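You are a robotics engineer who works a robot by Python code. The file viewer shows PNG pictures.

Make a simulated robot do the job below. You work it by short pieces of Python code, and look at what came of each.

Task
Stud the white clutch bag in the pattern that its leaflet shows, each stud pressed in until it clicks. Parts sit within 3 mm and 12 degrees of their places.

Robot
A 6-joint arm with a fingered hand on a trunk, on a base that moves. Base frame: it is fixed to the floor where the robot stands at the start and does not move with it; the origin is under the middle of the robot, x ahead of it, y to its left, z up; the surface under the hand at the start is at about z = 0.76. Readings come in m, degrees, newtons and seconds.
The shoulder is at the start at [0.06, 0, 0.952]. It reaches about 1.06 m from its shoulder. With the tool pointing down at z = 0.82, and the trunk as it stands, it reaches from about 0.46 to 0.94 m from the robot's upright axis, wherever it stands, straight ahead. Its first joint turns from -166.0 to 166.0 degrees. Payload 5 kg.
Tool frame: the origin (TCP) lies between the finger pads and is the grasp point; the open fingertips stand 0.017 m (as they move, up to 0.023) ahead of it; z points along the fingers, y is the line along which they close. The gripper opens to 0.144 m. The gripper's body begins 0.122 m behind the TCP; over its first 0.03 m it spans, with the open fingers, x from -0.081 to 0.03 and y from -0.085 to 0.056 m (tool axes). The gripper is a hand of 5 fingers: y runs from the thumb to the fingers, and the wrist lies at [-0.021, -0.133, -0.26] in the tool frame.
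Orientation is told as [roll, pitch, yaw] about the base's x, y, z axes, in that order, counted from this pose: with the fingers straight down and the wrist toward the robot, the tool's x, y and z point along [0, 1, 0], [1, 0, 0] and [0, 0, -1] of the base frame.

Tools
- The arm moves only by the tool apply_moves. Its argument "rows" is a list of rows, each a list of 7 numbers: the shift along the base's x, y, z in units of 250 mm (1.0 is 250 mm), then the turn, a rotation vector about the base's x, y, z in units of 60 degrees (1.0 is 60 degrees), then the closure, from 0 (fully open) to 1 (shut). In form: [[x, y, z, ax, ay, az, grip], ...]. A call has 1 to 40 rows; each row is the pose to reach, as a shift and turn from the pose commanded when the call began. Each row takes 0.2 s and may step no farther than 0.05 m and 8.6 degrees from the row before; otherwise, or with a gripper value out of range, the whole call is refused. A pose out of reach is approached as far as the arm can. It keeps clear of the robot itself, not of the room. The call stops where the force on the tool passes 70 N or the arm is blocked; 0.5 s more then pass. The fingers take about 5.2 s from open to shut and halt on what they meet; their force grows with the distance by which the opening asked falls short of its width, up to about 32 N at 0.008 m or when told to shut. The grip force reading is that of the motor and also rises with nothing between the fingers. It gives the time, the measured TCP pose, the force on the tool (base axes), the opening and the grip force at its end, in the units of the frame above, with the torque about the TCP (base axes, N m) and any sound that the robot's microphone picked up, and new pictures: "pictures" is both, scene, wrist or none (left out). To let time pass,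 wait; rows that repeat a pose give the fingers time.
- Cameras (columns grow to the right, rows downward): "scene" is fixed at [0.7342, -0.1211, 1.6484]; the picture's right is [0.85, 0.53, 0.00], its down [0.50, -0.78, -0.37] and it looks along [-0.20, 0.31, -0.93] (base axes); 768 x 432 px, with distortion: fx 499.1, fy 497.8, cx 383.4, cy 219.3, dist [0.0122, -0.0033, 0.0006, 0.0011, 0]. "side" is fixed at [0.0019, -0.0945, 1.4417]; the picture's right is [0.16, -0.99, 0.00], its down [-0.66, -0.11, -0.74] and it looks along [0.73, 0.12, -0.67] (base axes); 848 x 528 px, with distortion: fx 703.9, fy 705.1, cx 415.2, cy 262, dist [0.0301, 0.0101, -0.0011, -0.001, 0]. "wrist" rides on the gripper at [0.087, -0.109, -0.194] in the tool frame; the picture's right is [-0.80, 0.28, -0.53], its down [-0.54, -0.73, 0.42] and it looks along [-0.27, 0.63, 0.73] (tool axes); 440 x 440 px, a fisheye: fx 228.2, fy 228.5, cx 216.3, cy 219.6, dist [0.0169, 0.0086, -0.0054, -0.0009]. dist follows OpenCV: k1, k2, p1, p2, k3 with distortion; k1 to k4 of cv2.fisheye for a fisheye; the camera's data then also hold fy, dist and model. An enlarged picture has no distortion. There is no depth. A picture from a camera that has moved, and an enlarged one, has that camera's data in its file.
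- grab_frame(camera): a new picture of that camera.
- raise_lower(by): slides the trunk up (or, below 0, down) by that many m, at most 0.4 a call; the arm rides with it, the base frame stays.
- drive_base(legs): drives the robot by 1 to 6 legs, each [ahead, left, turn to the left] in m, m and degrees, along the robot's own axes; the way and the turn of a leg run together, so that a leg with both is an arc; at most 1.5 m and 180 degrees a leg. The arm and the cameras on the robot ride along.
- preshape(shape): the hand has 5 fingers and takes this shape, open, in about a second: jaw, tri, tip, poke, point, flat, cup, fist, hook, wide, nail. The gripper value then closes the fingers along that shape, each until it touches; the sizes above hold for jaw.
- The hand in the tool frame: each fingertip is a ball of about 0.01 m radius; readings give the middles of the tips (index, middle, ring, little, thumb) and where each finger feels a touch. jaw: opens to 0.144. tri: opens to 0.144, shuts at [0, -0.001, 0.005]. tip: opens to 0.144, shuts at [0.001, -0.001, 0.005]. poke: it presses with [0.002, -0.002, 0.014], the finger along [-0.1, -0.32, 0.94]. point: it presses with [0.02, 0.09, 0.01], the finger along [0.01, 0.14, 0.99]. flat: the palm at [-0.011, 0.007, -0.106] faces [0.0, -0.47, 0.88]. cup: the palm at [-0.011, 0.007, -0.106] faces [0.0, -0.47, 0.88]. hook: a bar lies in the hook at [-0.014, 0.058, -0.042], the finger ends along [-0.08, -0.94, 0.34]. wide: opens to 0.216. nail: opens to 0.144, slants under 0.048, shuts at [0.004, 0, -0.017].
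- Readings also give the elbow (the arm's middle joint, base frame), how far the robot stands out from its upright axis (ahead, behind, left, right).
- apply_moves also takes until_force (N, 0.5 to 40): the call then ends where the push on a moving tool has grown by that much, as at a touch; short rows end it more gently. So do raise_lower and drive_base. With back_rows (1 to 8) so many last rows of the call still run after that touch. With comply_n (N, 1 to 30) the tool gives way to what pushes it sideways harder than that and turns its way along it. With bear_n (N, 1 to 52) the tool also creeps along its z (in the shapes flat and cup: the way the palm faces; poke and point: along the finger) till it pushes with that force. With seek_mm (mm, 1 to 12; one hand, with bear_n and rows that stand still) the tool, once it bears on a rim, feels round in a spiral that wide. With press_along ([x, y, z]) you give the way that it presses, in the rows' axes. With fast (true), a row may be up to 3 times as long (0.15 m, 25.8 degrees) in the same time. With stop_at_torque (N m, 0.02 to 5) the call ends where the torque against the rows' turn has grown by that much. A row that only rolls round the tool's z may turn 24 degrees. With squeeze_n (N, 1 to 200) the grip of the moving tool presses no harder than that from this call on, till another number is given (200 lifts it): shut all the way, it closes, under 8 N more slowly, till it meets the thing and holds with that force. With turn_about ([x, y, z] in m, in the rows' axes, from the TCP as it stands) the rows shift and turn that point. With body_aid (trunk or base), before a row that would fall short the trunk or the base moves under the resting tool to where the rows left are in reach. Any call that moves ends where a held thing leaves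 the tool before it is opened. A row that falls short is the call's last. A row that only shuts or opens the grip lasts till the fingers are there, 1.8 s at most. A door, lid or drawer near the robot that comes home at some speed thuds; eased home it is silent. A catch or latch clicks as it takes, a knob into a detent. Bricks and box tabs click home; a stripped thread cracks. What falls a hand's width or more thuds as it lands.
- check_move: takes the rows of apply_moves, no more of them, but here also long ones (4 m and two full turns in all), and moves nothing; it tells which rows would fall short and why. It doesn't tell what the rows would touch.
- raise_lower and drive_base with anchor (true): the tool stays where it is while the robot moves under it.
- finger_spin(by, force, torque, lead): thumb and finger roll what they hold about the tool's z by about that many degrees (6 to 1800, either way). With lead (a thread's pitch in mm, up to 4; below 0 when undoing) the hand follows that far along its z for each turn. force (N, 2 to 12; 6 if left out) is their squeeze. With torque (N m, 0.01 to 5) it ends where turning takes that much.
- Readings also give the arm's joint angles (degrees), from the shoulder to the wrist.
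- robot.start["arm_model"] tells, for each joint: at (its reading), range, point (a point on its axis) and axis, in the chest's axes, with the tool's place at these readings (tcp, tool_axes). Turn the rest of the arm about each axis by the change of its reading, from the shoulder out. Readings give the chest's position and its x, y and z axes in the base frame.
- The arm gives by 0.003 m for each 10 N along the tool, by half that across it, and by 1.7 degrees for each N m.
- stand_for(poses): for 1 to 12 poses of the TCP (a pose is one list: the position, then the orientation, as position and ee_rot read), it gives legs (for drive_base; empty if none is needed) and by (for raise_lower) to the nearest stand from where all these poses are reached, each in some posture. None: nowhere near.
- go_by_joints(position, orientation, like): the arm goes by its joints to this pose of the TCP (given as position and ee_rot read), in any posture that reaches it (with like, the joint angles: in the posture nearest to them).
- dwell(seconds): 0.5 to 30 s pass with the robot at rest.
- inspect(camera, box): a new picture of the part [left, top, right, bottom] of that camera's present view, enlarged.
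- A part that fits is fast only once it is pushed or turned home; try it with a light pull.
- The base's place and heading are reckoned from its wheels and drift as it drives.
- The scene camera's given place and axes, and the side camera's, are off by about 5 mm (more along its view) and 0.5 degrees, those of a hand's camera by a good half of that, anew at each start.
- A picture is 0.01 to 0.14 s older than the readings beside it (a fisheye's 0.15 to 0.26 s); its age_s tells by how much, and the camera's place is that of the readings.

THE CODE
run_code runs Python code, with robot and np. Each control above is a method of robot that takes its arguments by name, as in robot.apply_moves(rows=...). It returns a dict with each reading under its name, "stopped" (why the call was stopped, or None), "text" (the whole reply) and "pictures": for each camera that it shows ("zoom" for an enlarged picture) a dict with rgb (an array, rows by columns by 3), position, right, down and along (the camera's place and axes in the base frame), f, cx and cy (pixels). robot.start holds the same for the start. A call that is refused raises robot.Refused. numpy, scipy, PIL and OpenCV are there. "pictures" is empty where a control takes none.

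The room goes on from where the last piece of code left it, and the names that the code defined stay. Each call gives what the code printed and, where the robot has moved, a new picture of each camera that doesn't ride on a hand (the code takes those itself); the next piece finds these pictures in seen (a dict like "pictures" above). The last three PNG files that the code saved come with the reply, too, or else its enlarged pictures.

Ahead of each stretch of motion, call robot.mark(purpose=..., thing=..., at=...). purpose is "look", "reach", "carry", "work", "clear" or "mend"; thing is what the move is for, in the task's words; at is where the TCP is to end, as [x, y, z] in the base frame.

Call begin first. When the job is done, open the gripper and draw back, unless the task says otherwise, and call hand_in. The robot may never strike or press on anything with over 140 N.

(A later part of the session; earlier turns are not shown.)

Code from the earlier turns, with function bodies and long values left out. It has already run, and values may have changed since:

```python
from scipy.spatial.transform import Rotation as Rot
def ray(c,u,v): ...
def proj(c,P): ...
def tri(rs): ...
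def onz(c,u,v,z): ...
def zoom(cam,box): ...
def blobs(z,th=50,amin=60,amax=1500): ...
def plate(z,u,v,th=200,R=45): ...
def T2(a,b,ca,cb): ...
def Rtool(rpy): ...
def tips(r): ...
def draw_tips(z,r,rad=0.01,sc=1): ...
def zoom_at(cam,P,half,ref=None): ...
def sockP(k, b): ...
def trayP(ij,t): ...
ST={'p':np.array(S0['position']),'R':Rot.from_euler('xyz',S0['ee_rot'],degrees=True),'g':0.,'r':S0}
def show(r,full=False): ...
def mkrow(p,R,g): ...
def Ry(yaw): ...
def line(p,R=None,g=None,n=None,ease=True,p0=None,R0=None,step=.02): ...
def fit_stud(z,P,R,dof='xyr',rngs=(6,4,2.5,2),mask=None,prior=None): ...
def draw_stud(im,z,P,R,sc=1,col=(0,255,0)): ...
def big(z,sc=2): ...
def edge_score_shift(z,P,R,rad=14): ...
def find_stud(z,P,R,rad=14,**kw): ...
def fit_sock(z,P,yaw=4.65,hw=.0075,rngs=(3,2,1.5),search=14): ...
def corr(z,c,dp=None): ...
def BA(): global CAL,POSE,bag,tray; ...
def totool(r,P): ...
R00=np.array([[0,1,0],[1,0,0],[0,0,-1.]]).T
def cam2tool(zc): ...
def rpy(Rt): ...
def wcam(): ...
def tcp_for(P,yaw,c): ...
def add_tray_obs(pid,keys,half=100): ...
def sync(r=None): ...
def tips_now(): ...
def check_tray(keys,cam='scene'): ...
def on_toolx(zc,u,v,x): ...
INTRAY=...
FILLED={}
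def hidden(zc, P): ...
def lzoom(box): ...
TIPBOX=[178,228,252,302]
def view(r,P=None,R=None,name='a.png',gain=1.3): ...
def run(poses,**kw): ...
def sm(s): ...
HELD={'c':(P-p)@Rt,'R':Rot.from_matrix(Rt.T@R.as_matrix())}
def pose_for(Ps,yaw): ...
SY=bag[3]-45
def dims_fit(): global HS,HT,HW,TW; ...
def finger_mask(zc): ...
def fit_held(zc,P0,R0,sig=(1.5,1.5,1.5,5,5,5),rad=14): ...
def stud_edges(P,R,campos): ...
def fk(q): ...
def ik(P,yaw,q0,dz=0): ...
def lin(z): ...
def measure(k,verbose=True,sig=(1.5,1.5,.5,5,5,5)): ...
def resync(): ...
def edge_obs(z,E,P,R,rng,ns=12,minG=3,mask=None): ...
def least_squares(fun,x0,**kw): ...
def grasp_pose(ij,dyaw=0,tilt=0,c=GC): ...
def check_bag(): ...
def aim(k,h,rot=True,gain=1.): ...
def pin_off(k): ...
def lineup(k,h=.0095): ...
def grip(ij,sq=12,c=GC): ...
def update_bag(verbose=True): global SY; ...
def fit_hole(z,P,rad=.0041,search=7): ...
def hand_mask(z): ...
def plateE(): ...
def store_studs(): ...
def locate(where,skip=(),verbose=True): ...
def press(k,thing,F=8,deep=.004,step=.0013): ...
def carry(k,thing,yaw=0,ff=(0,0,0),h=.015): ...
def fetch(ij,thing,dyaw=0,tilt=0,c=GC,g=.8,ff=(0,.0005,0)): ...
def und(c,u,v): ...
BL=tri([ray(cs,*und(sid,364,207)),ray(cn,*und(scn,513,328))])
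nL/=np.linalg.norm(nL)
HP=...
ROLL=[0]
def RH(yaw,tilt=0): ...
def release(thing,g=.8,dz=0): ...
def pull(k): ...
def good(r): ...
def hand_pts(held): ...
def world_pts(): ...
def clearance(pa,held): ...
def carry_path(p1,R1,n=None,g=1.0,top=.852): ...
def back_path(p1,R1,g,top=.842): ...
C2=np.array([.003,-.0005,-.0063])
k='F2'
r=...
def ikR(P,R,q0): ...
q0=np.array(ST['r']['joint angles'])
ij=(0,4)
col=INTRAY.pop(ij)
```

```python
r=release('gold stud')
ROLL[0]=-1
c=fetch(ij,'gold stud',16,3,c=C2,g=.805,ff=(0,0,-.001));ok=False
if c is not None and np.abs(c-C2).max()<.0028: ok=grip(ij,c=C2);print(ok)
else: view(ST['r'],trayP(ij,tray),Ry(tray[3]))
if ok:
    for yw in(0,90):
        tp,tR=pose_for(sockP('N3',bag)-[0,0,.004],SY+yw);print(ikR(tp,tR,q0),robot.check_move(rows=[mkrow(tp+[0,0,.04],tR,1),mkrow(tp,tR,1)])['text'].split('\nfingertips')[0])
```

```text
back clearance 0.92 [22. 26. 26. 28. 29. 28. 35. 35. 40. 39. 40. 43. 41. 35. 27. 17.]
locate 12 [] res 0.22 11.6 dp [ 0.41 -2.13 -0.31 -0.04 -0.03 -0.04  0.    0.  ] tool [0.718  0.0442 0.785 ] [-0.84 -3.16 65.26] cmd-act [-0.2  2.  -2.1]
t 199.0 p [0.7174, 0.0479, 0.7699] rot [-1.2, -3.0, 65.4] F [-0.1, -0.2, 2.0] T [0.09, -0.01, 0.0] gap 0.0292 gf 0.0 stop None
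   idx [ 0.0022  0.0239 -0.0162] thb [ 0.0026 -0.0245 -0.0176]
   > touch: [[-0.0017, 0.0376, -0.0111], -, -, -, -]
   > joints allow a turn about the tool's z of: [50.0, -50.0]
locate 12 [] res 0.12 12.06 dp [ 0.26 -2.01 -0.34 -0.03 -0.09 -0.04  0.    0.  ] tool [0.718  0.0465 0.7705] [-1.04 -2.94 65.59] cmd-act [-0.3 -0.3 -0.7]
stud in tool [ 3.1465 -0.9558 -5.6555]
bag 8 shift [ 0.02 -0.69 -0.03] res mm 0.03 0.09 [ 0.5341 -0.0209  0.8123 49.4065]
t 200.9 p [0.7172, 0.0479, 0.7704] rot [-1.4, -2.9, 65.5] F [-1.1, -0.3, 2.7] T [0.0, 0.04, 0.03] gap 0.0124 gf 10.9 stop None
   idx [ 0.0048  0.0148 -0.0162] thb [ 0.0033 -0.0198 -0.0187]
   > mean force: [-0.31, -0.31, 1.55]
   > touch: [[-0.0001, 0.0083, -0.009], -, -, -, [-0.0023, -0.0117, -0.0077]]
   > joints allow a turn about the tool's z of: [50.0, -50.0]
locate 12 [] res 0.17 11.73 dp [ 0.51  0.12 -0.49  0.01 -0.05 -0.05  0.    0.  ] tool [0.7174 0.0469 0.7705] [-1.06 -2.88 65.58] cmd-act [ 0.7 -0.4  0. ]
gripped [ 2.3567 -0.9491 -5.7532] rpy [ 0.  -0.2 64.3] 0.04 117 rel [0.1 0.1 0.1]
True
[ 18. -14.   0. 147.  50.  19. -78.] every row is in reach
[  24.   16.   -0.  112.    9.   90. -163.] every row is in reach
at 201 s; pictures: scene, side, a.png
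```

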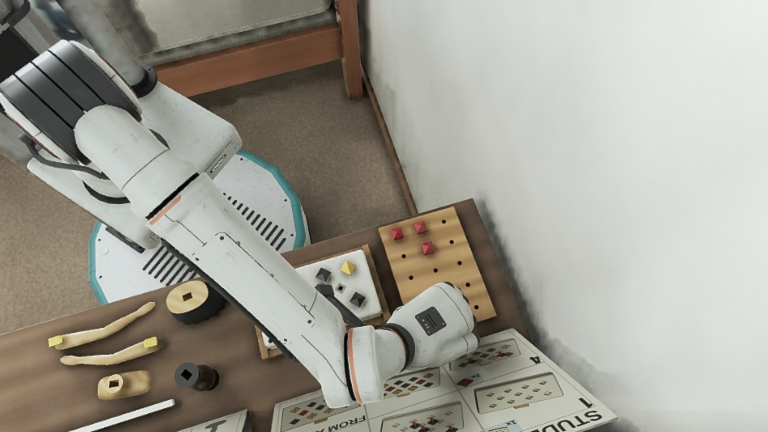

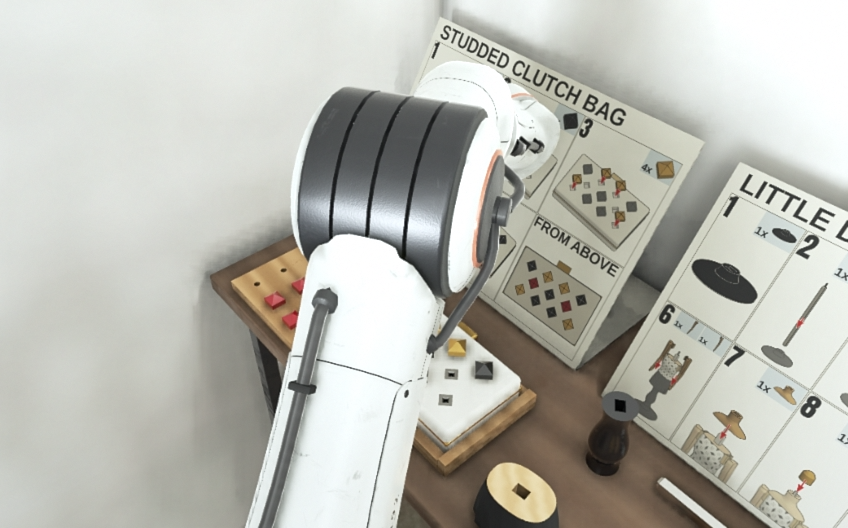

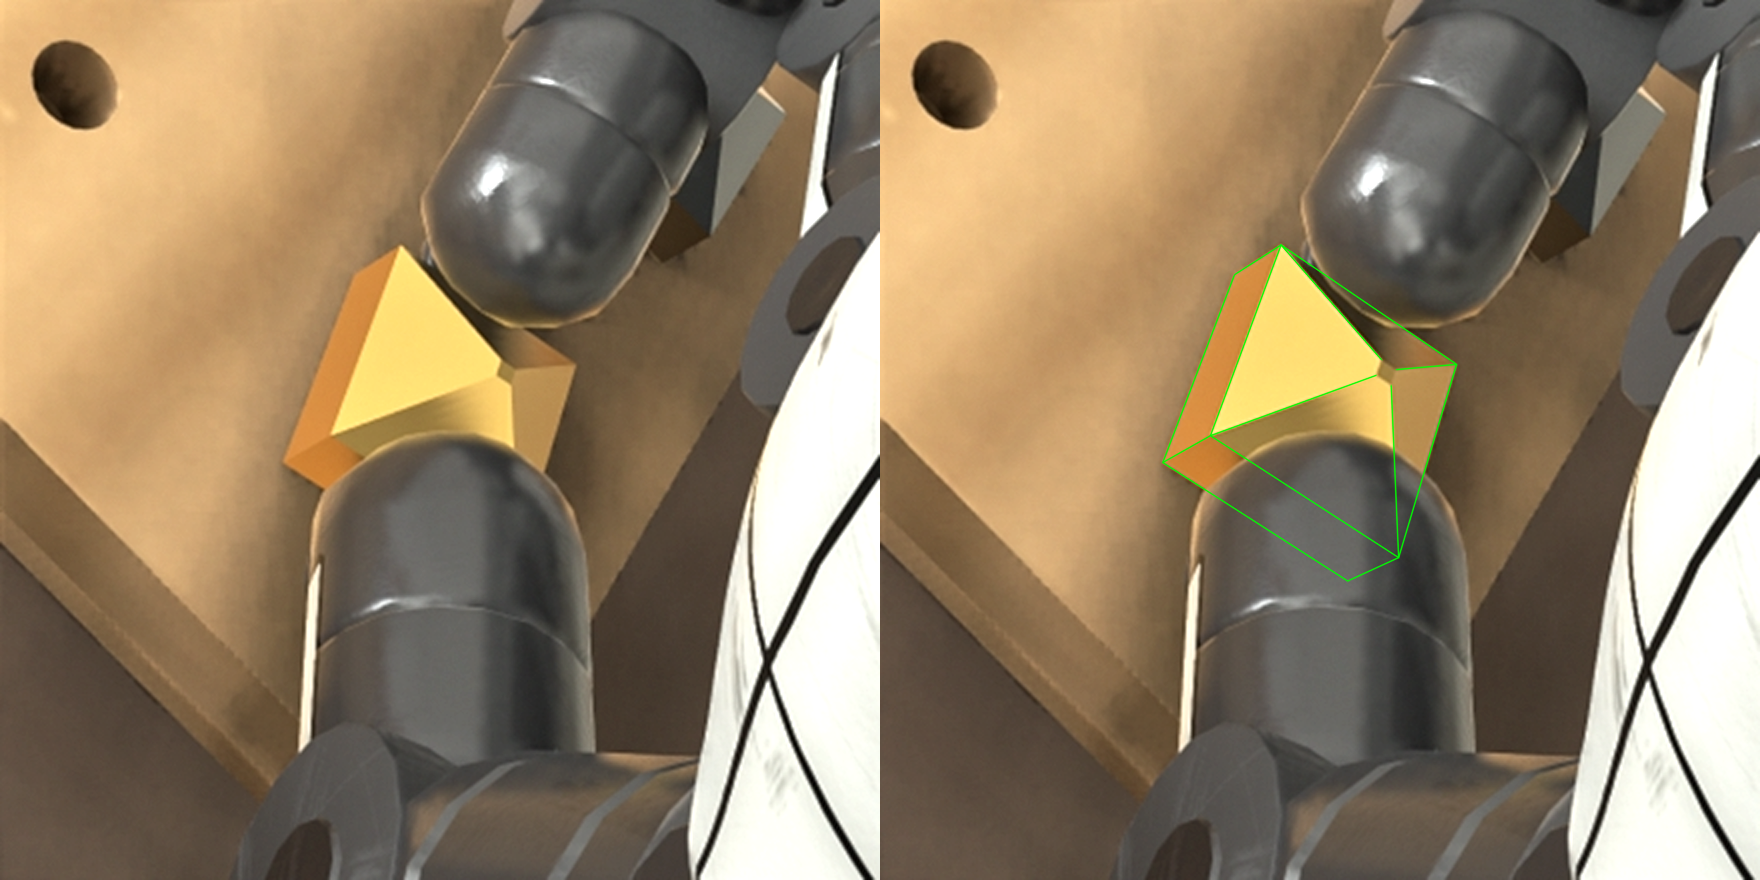

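```python
del INTRAY[ij];k='N3';r=carry(k,'gold stud',90,ff=(0,.001,0));print(r['joint angles'])
if good(r):
    r=press(k,'gold stud')
    if 'snap' in r['text']: print(pull(k))
```

```text
carry clearance 0 [48. 51. 46. 38. 39. 27. 30. 28. 25. 27. 29. 30. 26.]
t 205.3 p [0.4708, -0.0499, 0.8219] rot [-1.2, -2.8, 95.8] F [0.1, 0.3, -0.1] T [-0.03, -0.02, 0.03] gap 0.0115 gf 11.8 stop None
   idx [ 0.0036  0.016  -0.0151] thb [ 0.0028 -0.0185 -0.0173]
   > touch: [[-0.0012, 0.0088, -0.0069], -, -, -, [-0.002, -0.011, -0.0068]]
   > joints allow a turn about the tool's z of: [90.0, -10.0]
locate 5 ['N2', 'F3', 'N3', 'M2'] res mm [0.03 0.08] x [ 1.02 -0.13  0.61  0.1  -0.11  0.09 -0.35  1.04 -0.01] tool [ 0.4721 -0.0504  0.8218] [-1.06 -2.74 95.8 ] cmd-act [-0.6  0.7 -0.1]
held [ 1.5037 -0.4734 -4.455 ] rpy [-9.8  3.9 92.3] 0.05 132 rel mm [ 1.44  0.91 13.84]
[23.7, 14.4, 0.0, 111.5, 7.5, 93.1, -162.7]
t 208.5 p [0.4699, -0.0504, 0.8086] rot [8.3, -7.1, 96.7] F [0.9, -1.6, 0.7] T [-0.04, 0.01, -0.05] gap 0.0122 gf 11.7 stop stopped in row 13: the force on the tool changed by as much as was asked; the commanded pose now lies on the row's line, as far along as the tool got
   idx [ 0.0036  0.016  -0.0151] thb [ 0.0042 -0.02   -0.0178]
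   > touch: [[-0.0004, 0.0088, -0.007], -, -, -, [-0.0022, -0.0111, -0.0073]]
   > joints allow a turn about the tool's z of: [100.0, -10.0]
   > heard: snap
   > stopped in row 13: the force on the tool changed by as much as was asked; the commanded pose now lies on the row's line, as far along as the tool got
locate 2 ['N2', 'M2'] res mm [0.03 0.06] x [ 0.44 -0.19  0.66  0.02 -0.   -0.02 -0.05  0.02  0.09] tool [ 0.47   -0.0512  0.8081] [ 8.6  -6.89 96.57] cmd-act [-0.2  0.2  0.5]
held [ 1.8918 -0.6084 -4.629 ] rpy [ 0.2  0.2 94.3] 0.05 134 rel mm [-0.13 -0.39  0.51]
pull F [0.1, -0.1, -3.5] ran out []
held [ 1.9241 -0.6229 -4.6248] rpy [ 0.2  0.2 94.3] 0.05 134 rel mm [-0.17 -0.46  0.61]
True
at 209 s; pictures: scene, side, a.png
```

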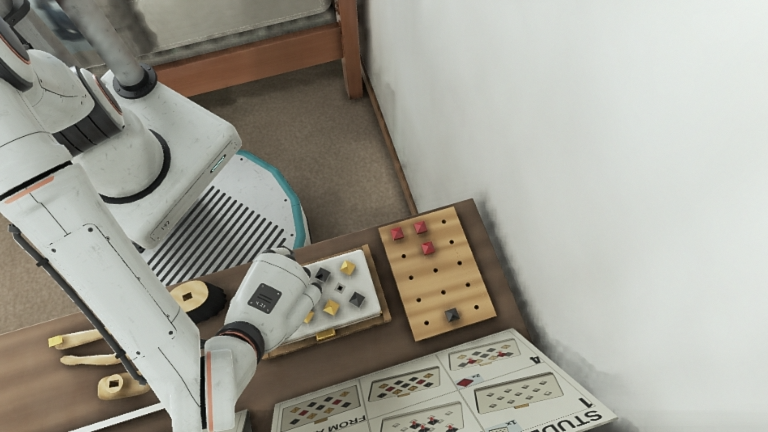

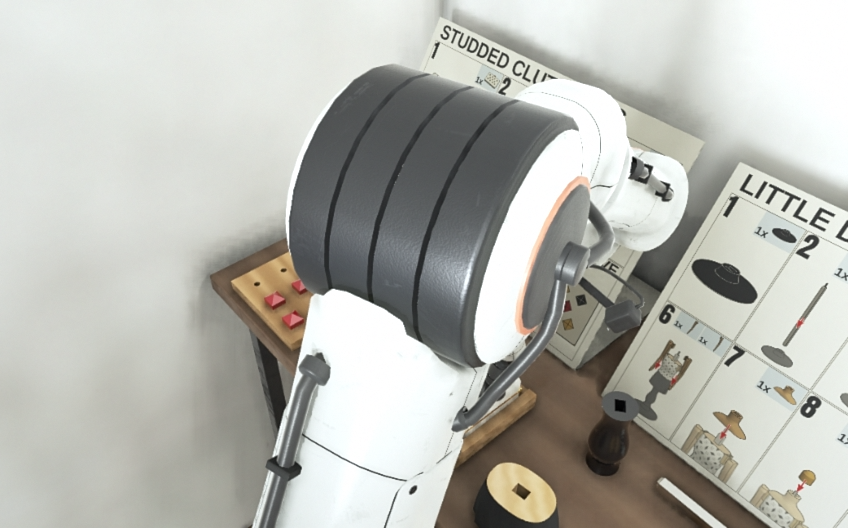

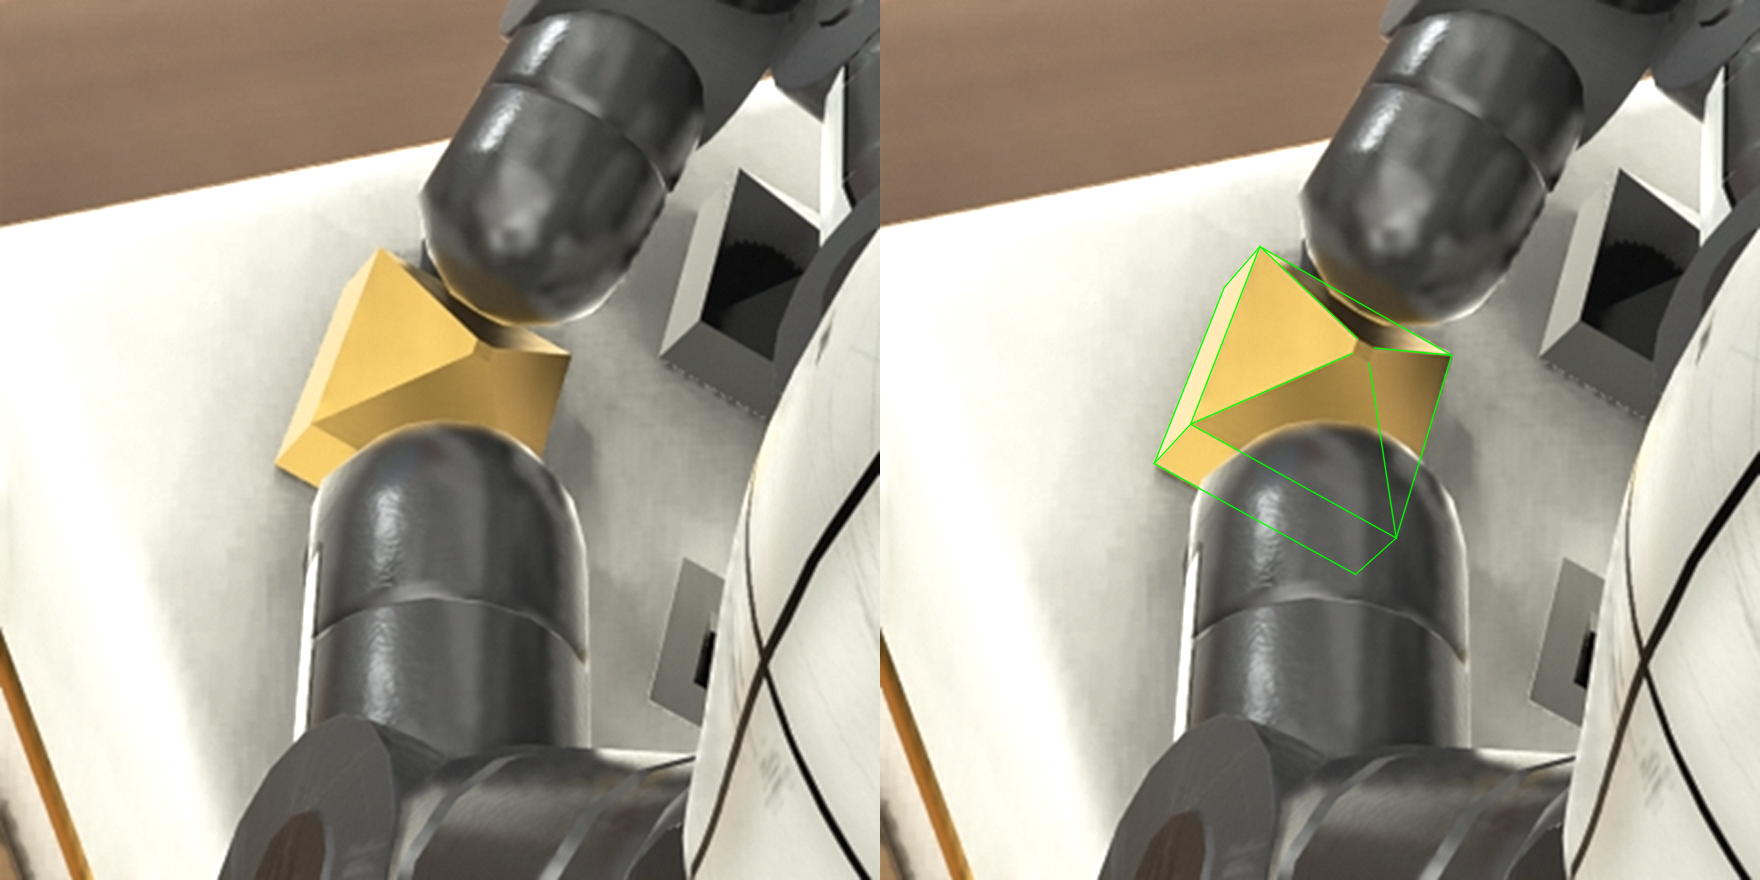

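```python
FILLED[k]='gold'
def caps_pts(o=0):
    S=[]
    for t in np.linspace(0,1,12):
        S.append((np.array([.0025,-.019-o,-.0195])*(1-t)+t*np.array([-.001,-.0505-o,-.030]),.0105+.002*t))
        S.append((np.array([.003,.015+o,-.018])*(1-t)+t*np.array([.003,.037+o,-.026]),.0098+.0017*t))
    return np.array([s[0] for s in S]),np.array([s[1] for s in S])
sqf=np.array([[x,y,min(.015,.0156-.0076*max(abs(x),abs(y))/.01)] for x in np.linspace(-.01,.01,21) for y in np.linspace(-.01,.01,21)])
def clr(q,R_,W,o=0):
    C,rr=caps_pts(o);d=np.linalg.norm((q+C@(R_.as_matrix()@R00).T)[:,None]-W[None],axis=2).min(1)-rr;return d[0::2].min(),d[1::2].min()
def tw(ij): return trayP(ij,tray)+Ry(tray[3]).apply(sqf)
ROLL[0]=0
print('touch refs (thumb,index)')
print(clr(*grasp_pose((1,2),0,4.3,np.array([.0033,-.0019,-.0036])),tw((2,2)),.009))
print(clr(*grasp_pose((1,2),12.3,3.9,np.array([.0031,0,-.0056])),tw((2,2)),.009))
print(clr(*grasp_pose((0,4),16.1,2.9,np.array([.0031,-.001,-.0057])),tw((1,4)),.009))
print(clr(*grasp_pose((0,1),-78,-3.75,np.array([.0033,-.0013,-.0064])),tw((0,0)),.0055))
print('no touch',clr(*grasp_pose((2,1),10,-4,np.array([.0034,-.0003,-.006])),tw((1,1)),.0055))
for k2 in('M0',):
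    W=np.vstack([sockP(kk,bag)+Ry(SY).apply(sqf) for kk in FILLED if np.linalg.norm(sockP(kk,bag)-sockP(k2,bag))<.08])
    for yw in(0,90):
      for dy in(-3,0,3.5,8,14):
        row=[]
        for tl in(-6,-4,-2,0,2):
            R_=RH(SY+yw+dy,tl);q=sockP(k2,bag)-R_.as_matrix()@R00@np.array([.003,-.0005,-.0055])
            row.append(next(h for h in np.arange(0,15,.25) if min(clr(q+[0,0,h/1000],R_,W))>0))
        print(yw,dy,row)
```

```text
touch refs (thumb,index)
(np.float64(0.05299356792420045), np.float64(-0.0014391892501772162))
(np.float64(0.05371278196035622), np.float64(-0.0008956466864121163))
(np.float64(0.05206877311922622), np.float64(-0.0009997494800370633))
(np.float64(-0.0018317743649935245), np.float64(0.04432651109102874))
no touch (np.float64(-0.0004203544216537739), np.float64(0.04758437083658064))
0 -3 [np.float64(10.75), np.float64(9.5), np.float64(8.25), np.float64(6.75), np.float64(7.75)]
0 0 [np.float64(10.25), np.float64(9.0), np.float64(7.75), np.float64(6.25), np.float64(7.0)]
0 3.5 [np.float64(9.0), np.float64(8.0), np.float64(6.75), np.float64(5.5), np.float64(6.0)]
0 8 [np.float64(7.75), np.float64(6.5), np.float64(5.5), np.float64(4.25), np.float64(5.0)]
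0 14 [np.float64(6.25), np.float64(5.25), np.float64(4.0), np.float64(3.0), np.float64(3.75)]
90 -3 [np.float64(9.25), np.float64(8.0), np.float64(6.75), np.float64(6.75), np.float64(8.0)]
90 0 [np.float64(10.25), np.float64(9.0), np.float64(7.75), np.float64(7.25), np.float64(8.5)]
90 3.5 [np.float64(10.75), np.float64(9.5), np.float64(8.25), np.float64(7.25), np.float64(8.5)]
90 8 [np.float64(10.75), np.float64(9.5), np.float64(8.25), np.float64(7.25), np.float64(8.5)]
90 14 [np.float64(10.5), np.float64(9.25), np.float64(8.0), np.float64(6.5), np.float64(7.5)]
at 209 s; pictures: none, as the robot has not moved
```

```python
r=release('gold stud',dz=-.001)
ROLL[0]=0;C4=np.array([.0032,-.0006,-.006])
ij=(1,1);c=fetch(ij,'red stud',9,0,c=C4,g=.81,ff=(0,0,-.001));ok=False
if c is not None and np.abs(c-C4).max()<.0028: ok=grip(ij,c=C4);print(ok)
else: view(ST['r'],trayP(ij,tray),Ry(tray[3]))
if ok:
    del INTRAY[ij];k='M2';r=carry(k,'red stud',0,ff=(0,-.001,0),h=.016);print(r['joint angles'])
    W=np.vstack([sockP(kk,bag)+Ry(SY).apply(sqf) for kk in FILLED if np.linalg.norm(sockP(kk,bag)-sockP(k,bag))<.08])
    for h in(0,2,4,6,8): print(h,np.round(np.array(clr(*pose_for(sockP(k,bag)+[0,0,h/1000],SY),W))*1000,1))
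```

```text
back clearance 0.92 [22. 24. 27. 26. 25. 25. 26. 29. 36. 39. 41. 40. 35. 27. 17.]
locate 5 [] res 0.15 14.14 dp [ 2.17 -0.35  0.08  0.01  0.   -0.01  0.    0.  ] tool [0.6512 0.1624 0.7844] [-0.05 -0.25 58.53] cmd-act [ 0.5 -0.1 -1.4]
t 216.8 p [0.6523, 0.1636, 0.7702] rot [0.0, 0.2, 58.5] F [0.6, -0.9, -0.5] T [0.03, 0.0, 0.03] gap 0.026 gf 0.1 stop None
   idx [ 0.0036  0.0243 -0.0151] thb [ 0.0028 -0.025  -0.0179]
   > joints allow a turn about the tool's z of: [30.0, -70.0]
locate 4 [] res 0.22 13.81 dp [ 0.7  -1.01  2.95 -0.01  0.   -0.01  0.    0.  ] tool [0.6517 0.1638 0.7713] [ 0.12  0.21 58.49] cmd-act [ 0.  -1.4 -1.2]
stud in tool [ 2.4554 -1.8459 -4.7768]
bag 18 shift [-0.91 -0.46 -0.03] res mm 0.04 0.12 [ 0.5332 -0.0214  0.8123 49.379 ]
t 218.7 p [0.6505, 0.1619, 0.7699] rot [0.0, 0.2, 58.5] F [-0.9, -0.8, 2.4] T [0.03, 0.03, 0.0] gap 0.0137 gf 11.4 stop None
   idx [ 0.0039  0.0165 -0.016 ] thb [ 0.0027 -0.0199 -0.0185]
   > mean force: [-0.13, -0.06, 1.06]
   > touch: [[0.0012, 0.0077, -0.0107], -, -, -, [0.0003, -0.012, -0.0087]]
   > joints allow a turn about the tool's z of: [30.0, -70.0]
locate 4 [] res 0.15 13.01 dp [-0.33 -2.14 -0.32 -0.05  0.02  0.03  0.    0.  ] tool [0.6515 0.1615 0.7692] [ 0.2   0.21 58.52] cmd-act [0.3 1.  1. ]
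gripped [ 3.4496  0.0701 -7.36  ] rpy [ 0.1 -4.1 56.3] 0.07 110 rel [-0.1 -0.1  0.5]
True
carry clearance 0 [46. 57. 54. 51. 45. 39. 29. 34. 27. 23. 29. 29. 24.]
t 223.4 p [0.5049, -0.0585, 0.8211] rot [-0.4, 4.2, 6.8] F [-0.1, 0.2, -0.2] T [0.01, 0.01, -0.03] gap 0.012 gf 12.0 stop None
   idx [ 0.0039  0.015  -0.0159] thb [ 0.0037 -0.0206 -0.017 ]
   > touch: [[0.0029, 0.0085, -0.0101], -, -, -, [0.0007, -0.0111, -0.0074]]
   > joints allow a turn about the tool's z of: [0.0, -100.0]
locate 14 ['F0', 'N0', 'F1', 'N1', 'F2', 'N2', 'M0', 'M1', 'M2', 'F3', 'N3'] res mm [0.03 0.14] x [ 0.23  0.52  1.07 -0.03 -0.04  0.01  0.81  0.03  0.14] tool [ 0.5045 -0.0574  0.8218] [-0.16  4.28  6.68] cmd-act [-0.2 -1.8 -0.8]
held [ 4.1286  0.2105 -6.8066] rpy [-1.4 -1.6  1.6] 0.05 115 rel mm [ 0.18  1.58 16.25]
[15.5, -7.1, 0.0, 134.3, 21.8, 28.5, -53.1]
0 [-1.8 -8.8]
2 [-0.1 -7.1]
4 [ 1.7 -5.4]
6 [ 3.5 -3.7]
8 [ 5.2 -2. ]
at 223 s; pictures: scene, side, a.png
```

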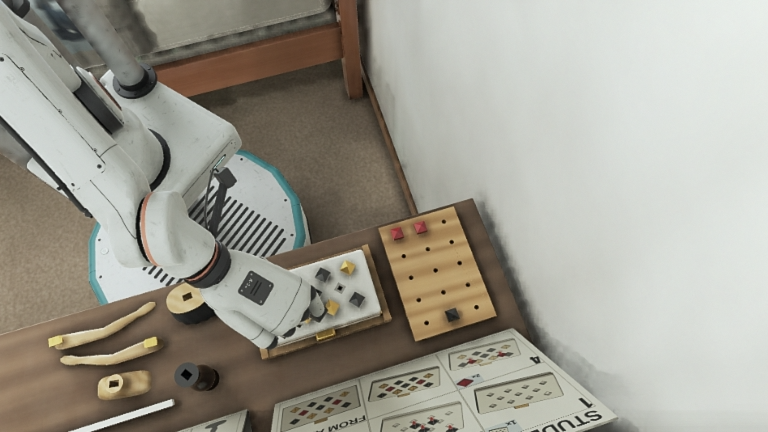

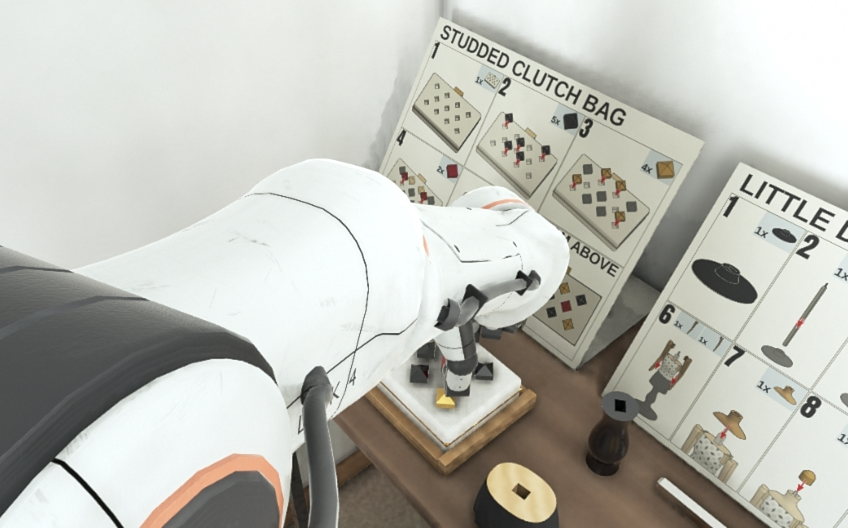

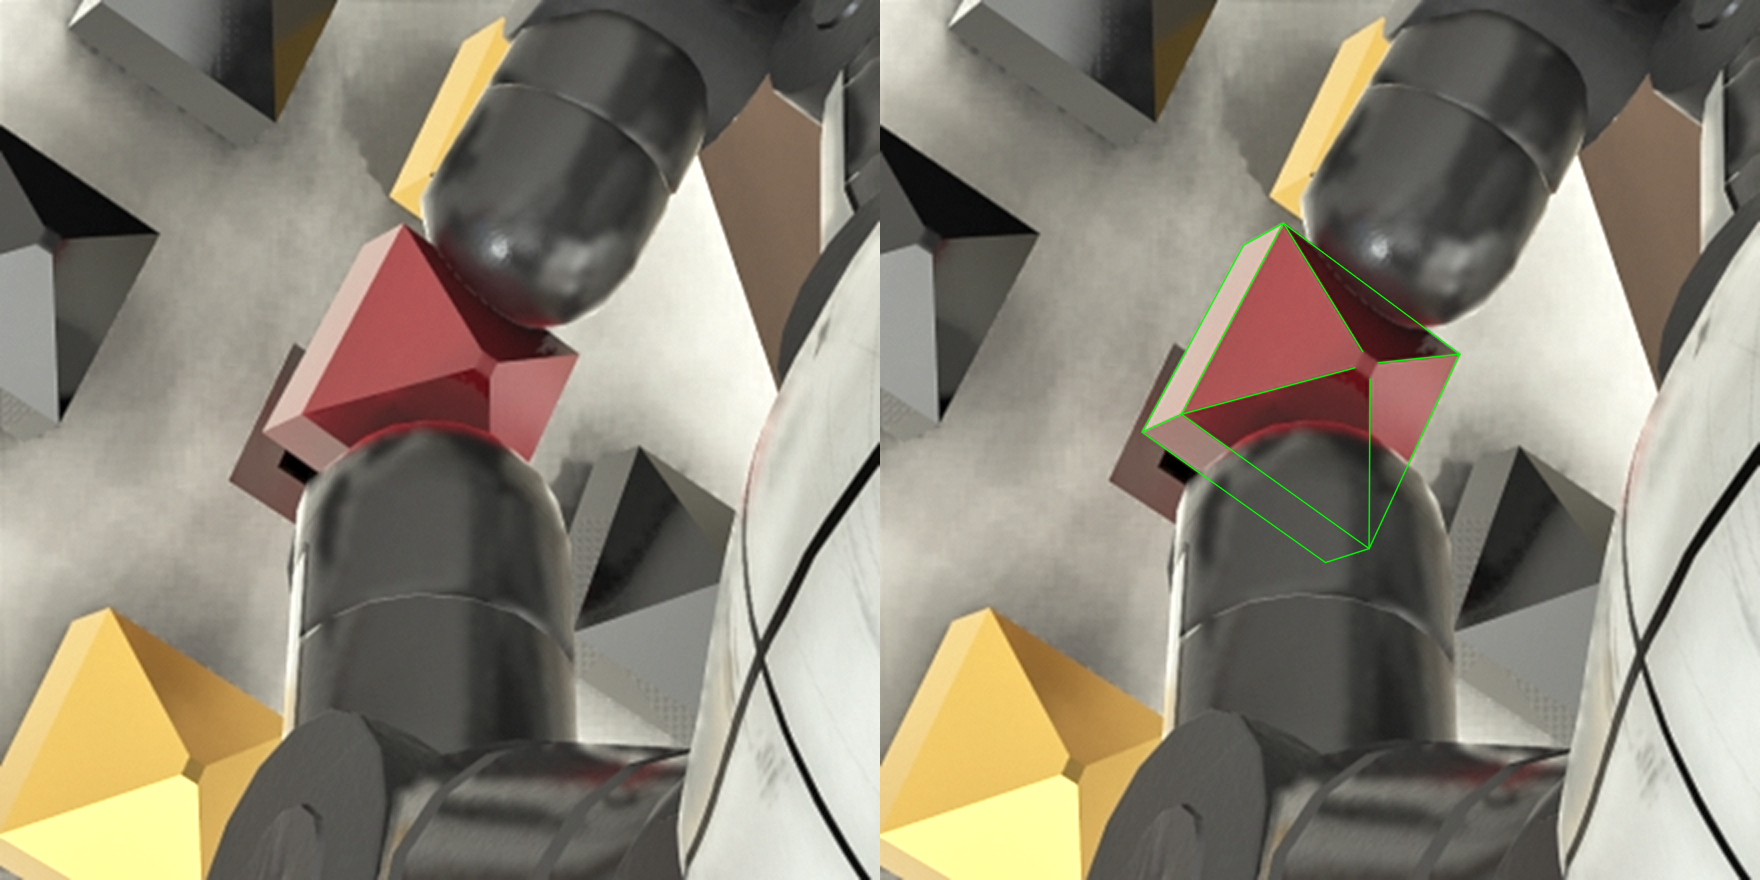

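```python
def plan_red(k):
    W=np.vstack([sockP(kk,bag)+Ry(SY).apply(sqf) for kk in FILLED if np.linalg.norm(sockP(kk,bag)-sockP(k,bag))<.08])
    R0=pose_for(np.zeros(3),SY+1.5)[1];pin=HELD['c']+HELD['R'].apply([0,0,-.006]);res=[]
    for t in np.arange(-7,7.1,.5):
        tR=Ry(SY)*Rot.from_euler('y',-t,degrees=True)*Ry(-SY)*R0;tp=sockP(k,bag)-[0,0,.006]-tR.as_matrix()@R00@pin
        h=next(h for h in np.arange(0,20,.25) if (np.array(clr(tp+[0,0,h/1000],tR,W))+[.0015,.0011]).min()>0);res.append((h+.12*abs(t),h,t,tp,tR))
    print([(float(x[2]),float(x[1])) for x in res[::2]]);b=min(res,key=lambda x:x[0]);print('lean',b[2],'touch at',b[1]);return b[3],b[4]
tp,tR=plan_red(k)
robot.mark(purpose='work',thing='red stud',at=list(tp+[0,0,.004]))
pa=line(tp+[0,0,.0095],tR,n=4,ease=False)+line(tp+[0,0,.0005],tR,p0=tp+[0,0,.0095],R0=tR,n=9,ease=False)
r=run(pa,until_force=5);show(r)
P,R=measure(k,sig=(1.5,1.5,1.5,6,6,6));view(r,P,R);resync();print(pin_off(k))
```

```text
[(-7.0, 13.0), (-6.0, 12.5), (-5.0, 11.75), (-4.0, 11.25), (-3.0, 10.5), (-2.0, 10.0), (-1.0, 9.25), (0.0, 8.75), (1.0, 8.0), (2.0, 7.5), (3.0, 6.75), (4.0, 6.25), (5.0, 5.5), (6.0, 4.75), (7.0, 4.5)]
lean 6.5 touch at 4.5
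t 225.9 p [0.5051, -0.0603, 0.8122] rot [0.7, -0.9, 10.5] F [-1.6, 0.0, 1.7] T [0.0, -0.02, -0.02] gap 0.0121 gf 12.0 stop stopped in row 10: the force on the tool changed by as much as was asked; the commanded pose now lies on the row's line, as far along as the tool got
   idx [ 0.0039  0.015  -0.0159] thb [ 0.0037 -0.0206 -0.017 ]
   > touch: [[0.0006, 0.0125, -0.0111], -, -, -, [0.0002, -0.0123, -0.0077]]
   > joints allow a turn about the tool's z of: [0.0, -100.0]
   > stopped in row 10: the force on the tool changed by as much as was asked; the commanded pose now lies on the row's line, as far along as the tool got
locate 12 ['F0', 'N0', 'F1', 'N1', 'N2', 'M0', 'M1', 'F3', 'N3'] res mm [0.03 0.13] x [ 0.68  0.18 -0.35 -0.   -0.06  0.04  0.82 -0.08  0.18] tool [ 0.5049 -0.0588  0.8115] [ 0.83 -0.95 10.6 ] cmd-act [-0.4 -0.   0.7]
held [ 3.8366  0.2832 -6.6755] rpy [-0.  -6.8  5.7] 0.04 115 rel mm [-0.15 -0.31  5.93]
[ 0.5544 -0.2355]
at 226 s; pictures: scene, side, a.png
```

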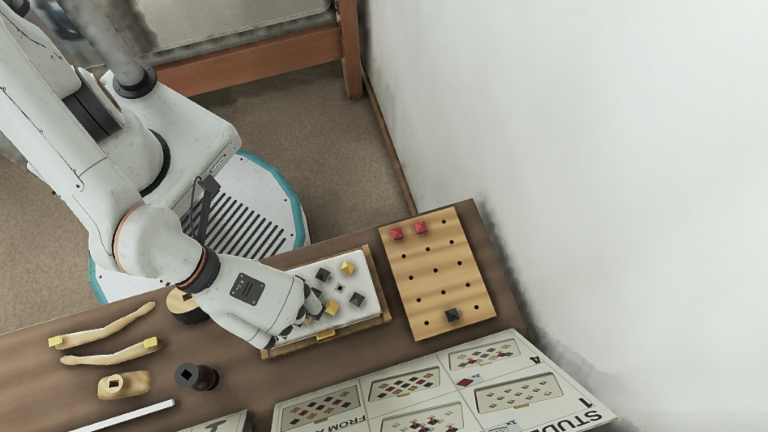

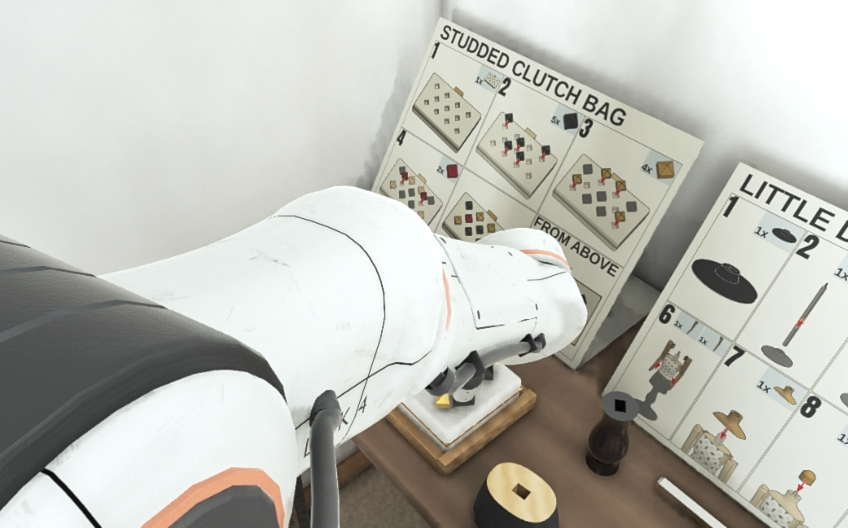

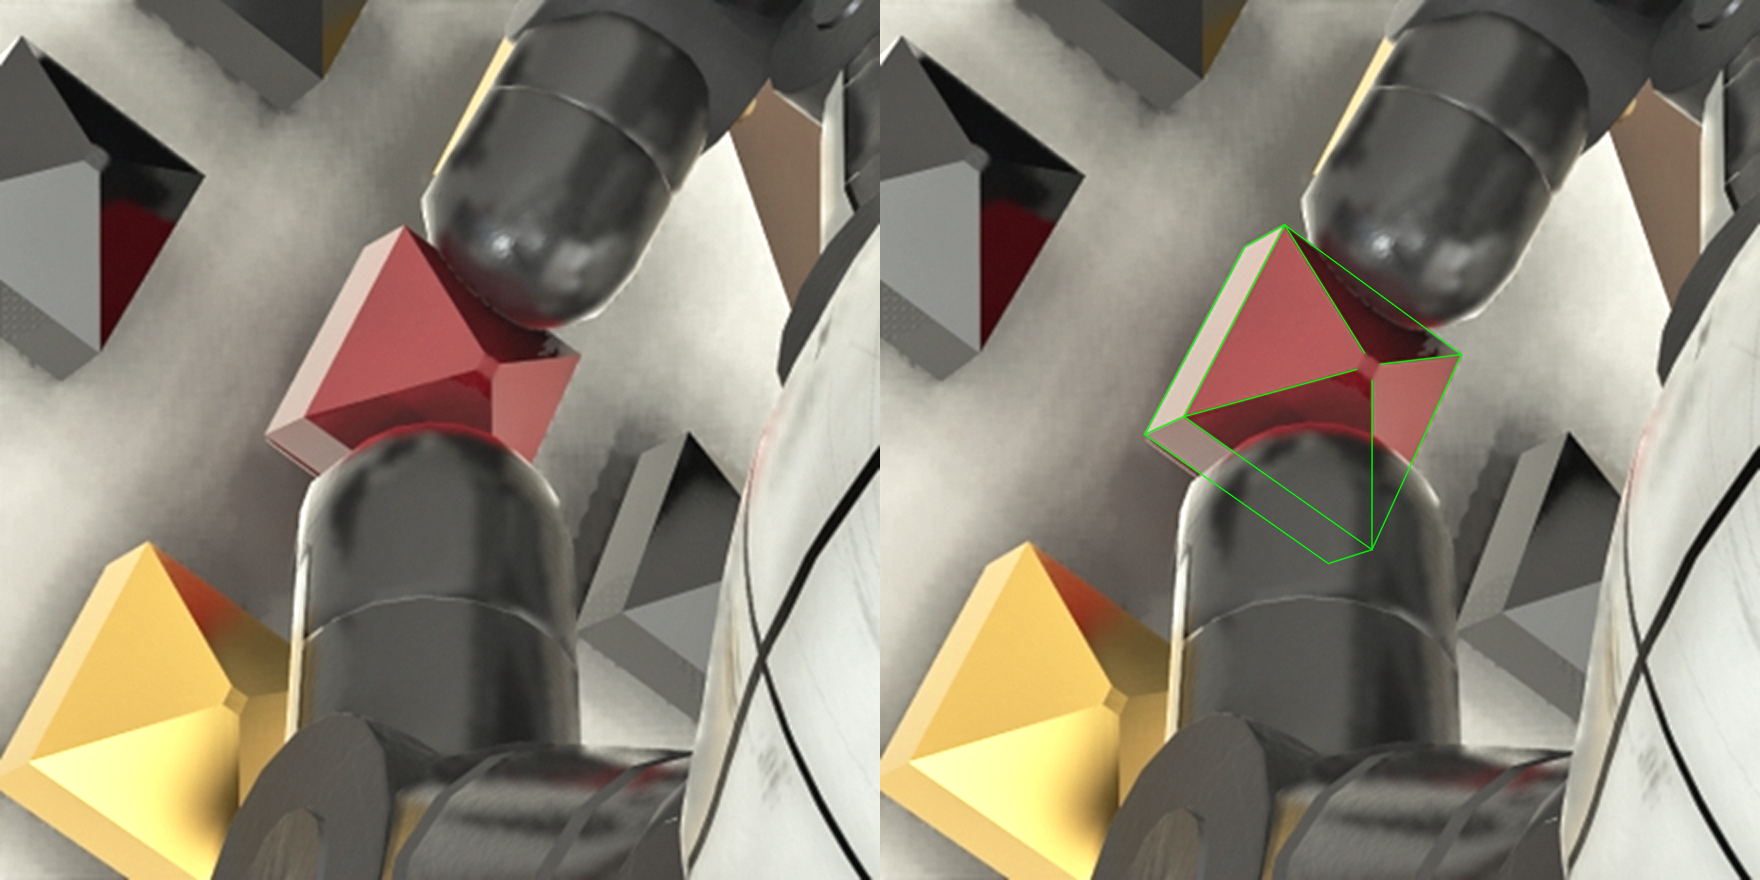

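```python
def let_in(k,rise=.0009):
    o=pin_off(k)/1000;q=ST['p']+[-o[0]*.8,-o[1]*.8,rise]
    robot.mark(purpose='carry',thing='red stud',at=list(q))
    r=run([(q,ST['R'],.84),(q,ST['R'],.84),(q+[0,0,.0004],ST['R'],.84)]);show(r)
    return r
def find_loose(k,hs=(0,1.5,3,4.5,6)):
    p,Rt=locate('bag',skip=[k]);zc=lin(lzoom(TIPBOX));best=None
    for h in hs:
        o=fit_held(zc,sockP(k,bag)+[0,0,h/1000],Ry(SY),sig=(.6,.6,3,6,6,4),rad=3)
        if best is None or o[3]/(o[2]+.1)>best[3]/(best[2]+.1):best=o
    P,R,e,n,C=best;print('loose',np.round((P-sockP(k,bag))*1000,2),np.round(R.as_euler('xyz',degrees=True),1),round(e,2),n);view(ST['r'],P,R);resync();return P,R
r=let_in(k);P,R=find_loose(k)
```

```text
t 227.6 p [0.5044, -0.0612, 0.8135] rot [0.7, -0.9, 10.5] F [-1.2, -0.1, 2.5] T [0.04, -0.08, 0.0] gap 0.024 gf 0.0 stop None
   idx [ 0.0041  0.0217 -0.0168] thb [ 0.0033 -0.0238 -0.0181]
   > touch: [[-0.0007, 0.0328, -0.0107], -, -, -, -]
   > joints allow a turn about the tool's z of: [0.0, -100.0]
locate 13 ['F0', 'N0', 'F1', 'N1', 'N2', 'M0', 'M1', 'M2', 'F3', 'N3'] res mm [0.03 0.14] x [ 0.52  0.22 -0.08 -0.06  0.05  0.07  0.65 -0.11  0.13] tool [ 0.5045 -0.0587  0.8128] [ 0.85 -0.83 10.63] cmd-act [0.  0.2 0.1]
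loose [0.06 0.16 1.1 ] [0.2 0.1 3.4] 0.04 141
at 228 s; pictures: scene, side, a.png
```

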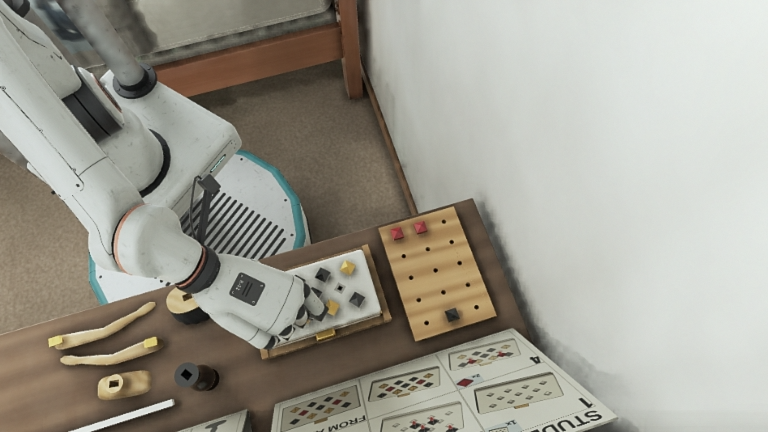

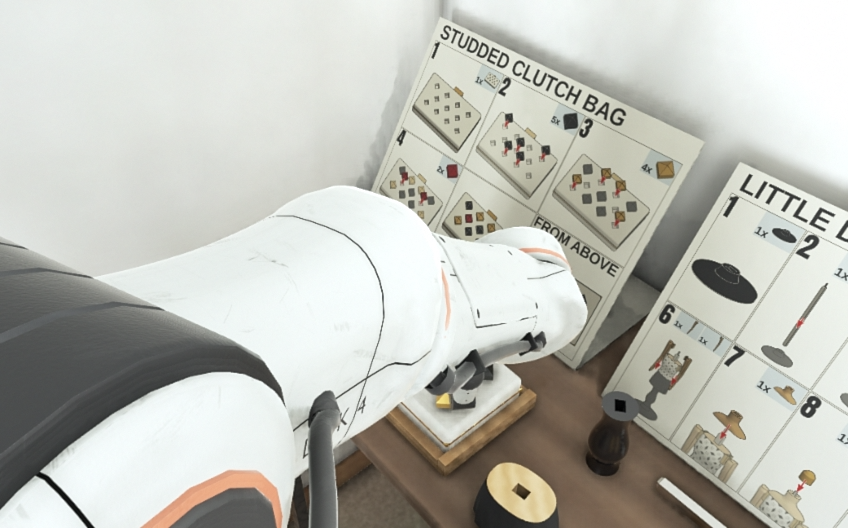

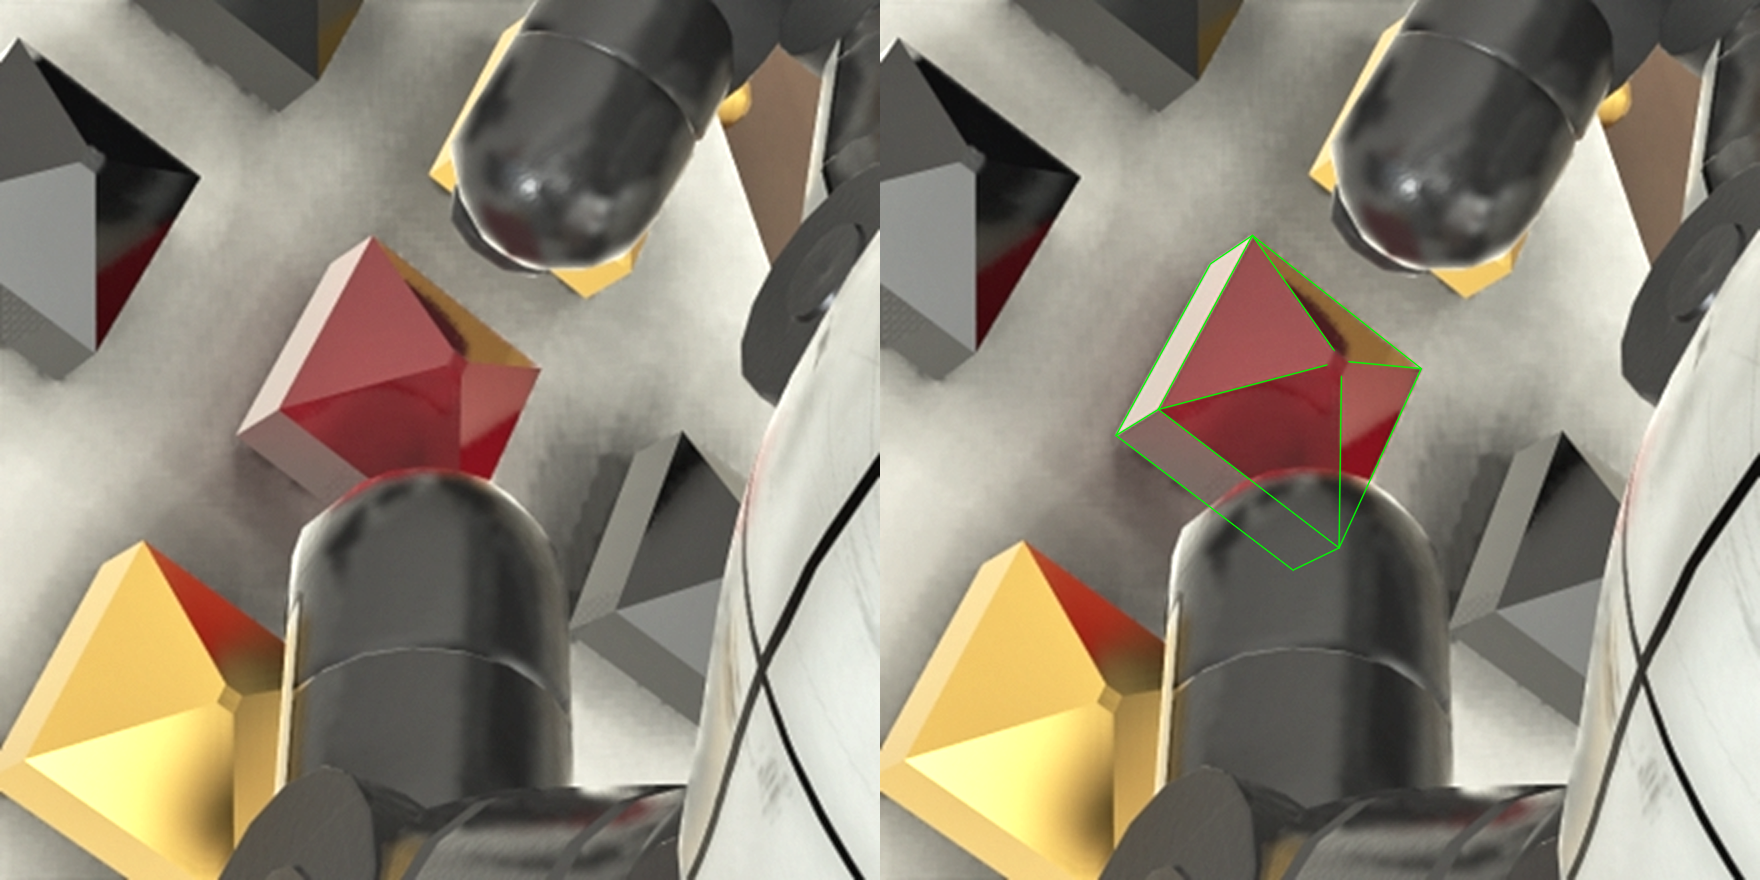

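```python
def top_press(k,P,F=10):
    R_=ST['R'];Rt=R_.as_matrix()@R00
    q=P+[0,0,.015]-Rt@np.array([.003,.0025,-.0085])
    robot.mark(purpose='work',thing='red stud',at=list(q-[0,0,.001]))
    p0=ST['p'].copy();up=q+[0,0,.0035]
    r=run([(p0+[0,0,.004],R_,.84),((p0+up)/2*[1,1,0]+[0,0,up[2]-.001],R_,.84),(up,R_,.84),(up,R_,1.),(up,R_,1.)],squeeze_n=8);show(r)
    p,Rt=locate('bag',skip=[k],verbose=False);print('apex in tool',(P+[0,0,.015]-p)@Rt*1000);view(r,P,Ry(SY),name='b.png');resync()
    assert r['finger_gap']<.006
    r=run(line(q+[0,0,.002],n=1,ease=False)+line(q-[0,0,.008],p0=q+[0,0,.002],n=9,ease=False),until_force=F);show(r)
    p,Rt=locate('bag',skip=[k],verbose=False);print('seated apex in tool',(sockP(k,bag)+[0,0,.015]-p)@Rt*1000);view(r,sockP(k,bag),Ry(SY));resync()
    return r
r=top_press(k,P)
```

```text
t 230.2 p [0.5023, -0.0592, 0.8214] rot [0.7, -0.8, 10.5] F [-0.3, -0.7, 0.3] T [0.04, -0.01, -0.03] gap 0.0 gf 2.7 stop None
   idx [ 0.0047  0.0074 -0.0145] thb [ 0.0022 -0.0113 -0.0175]
   > mean force: [0.16, -0.21, -0.06]
   > joints allow a turn about the tool's z of: [0.0, -100.0]
apex in tool [ 3.726   2.4076 -6.2967]
t 232.7 p [0.5034, -0.059, 0.8173] rot [0.8, -0.9, 10.6] F [-0.6, 0.3, 7.8] T [0.03, -0.01, 0.0] gap 0.0 gf 3.4 stop None
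   idx [ 0.006   0.0064 -0.0171] thb [ 0.0022 -0.0113 -0.0175]
   > touch: [[0.0052, -0.0001, -0.0113], -, -, -, -]
   > joints allow a turn about the tool's z of: [0.0, -100.0]
   > heard: snap
seated apex in tool [  2.658    2.2411 -11.0403]
at 233 s; pictures: scene, side, b.png, a.png
```

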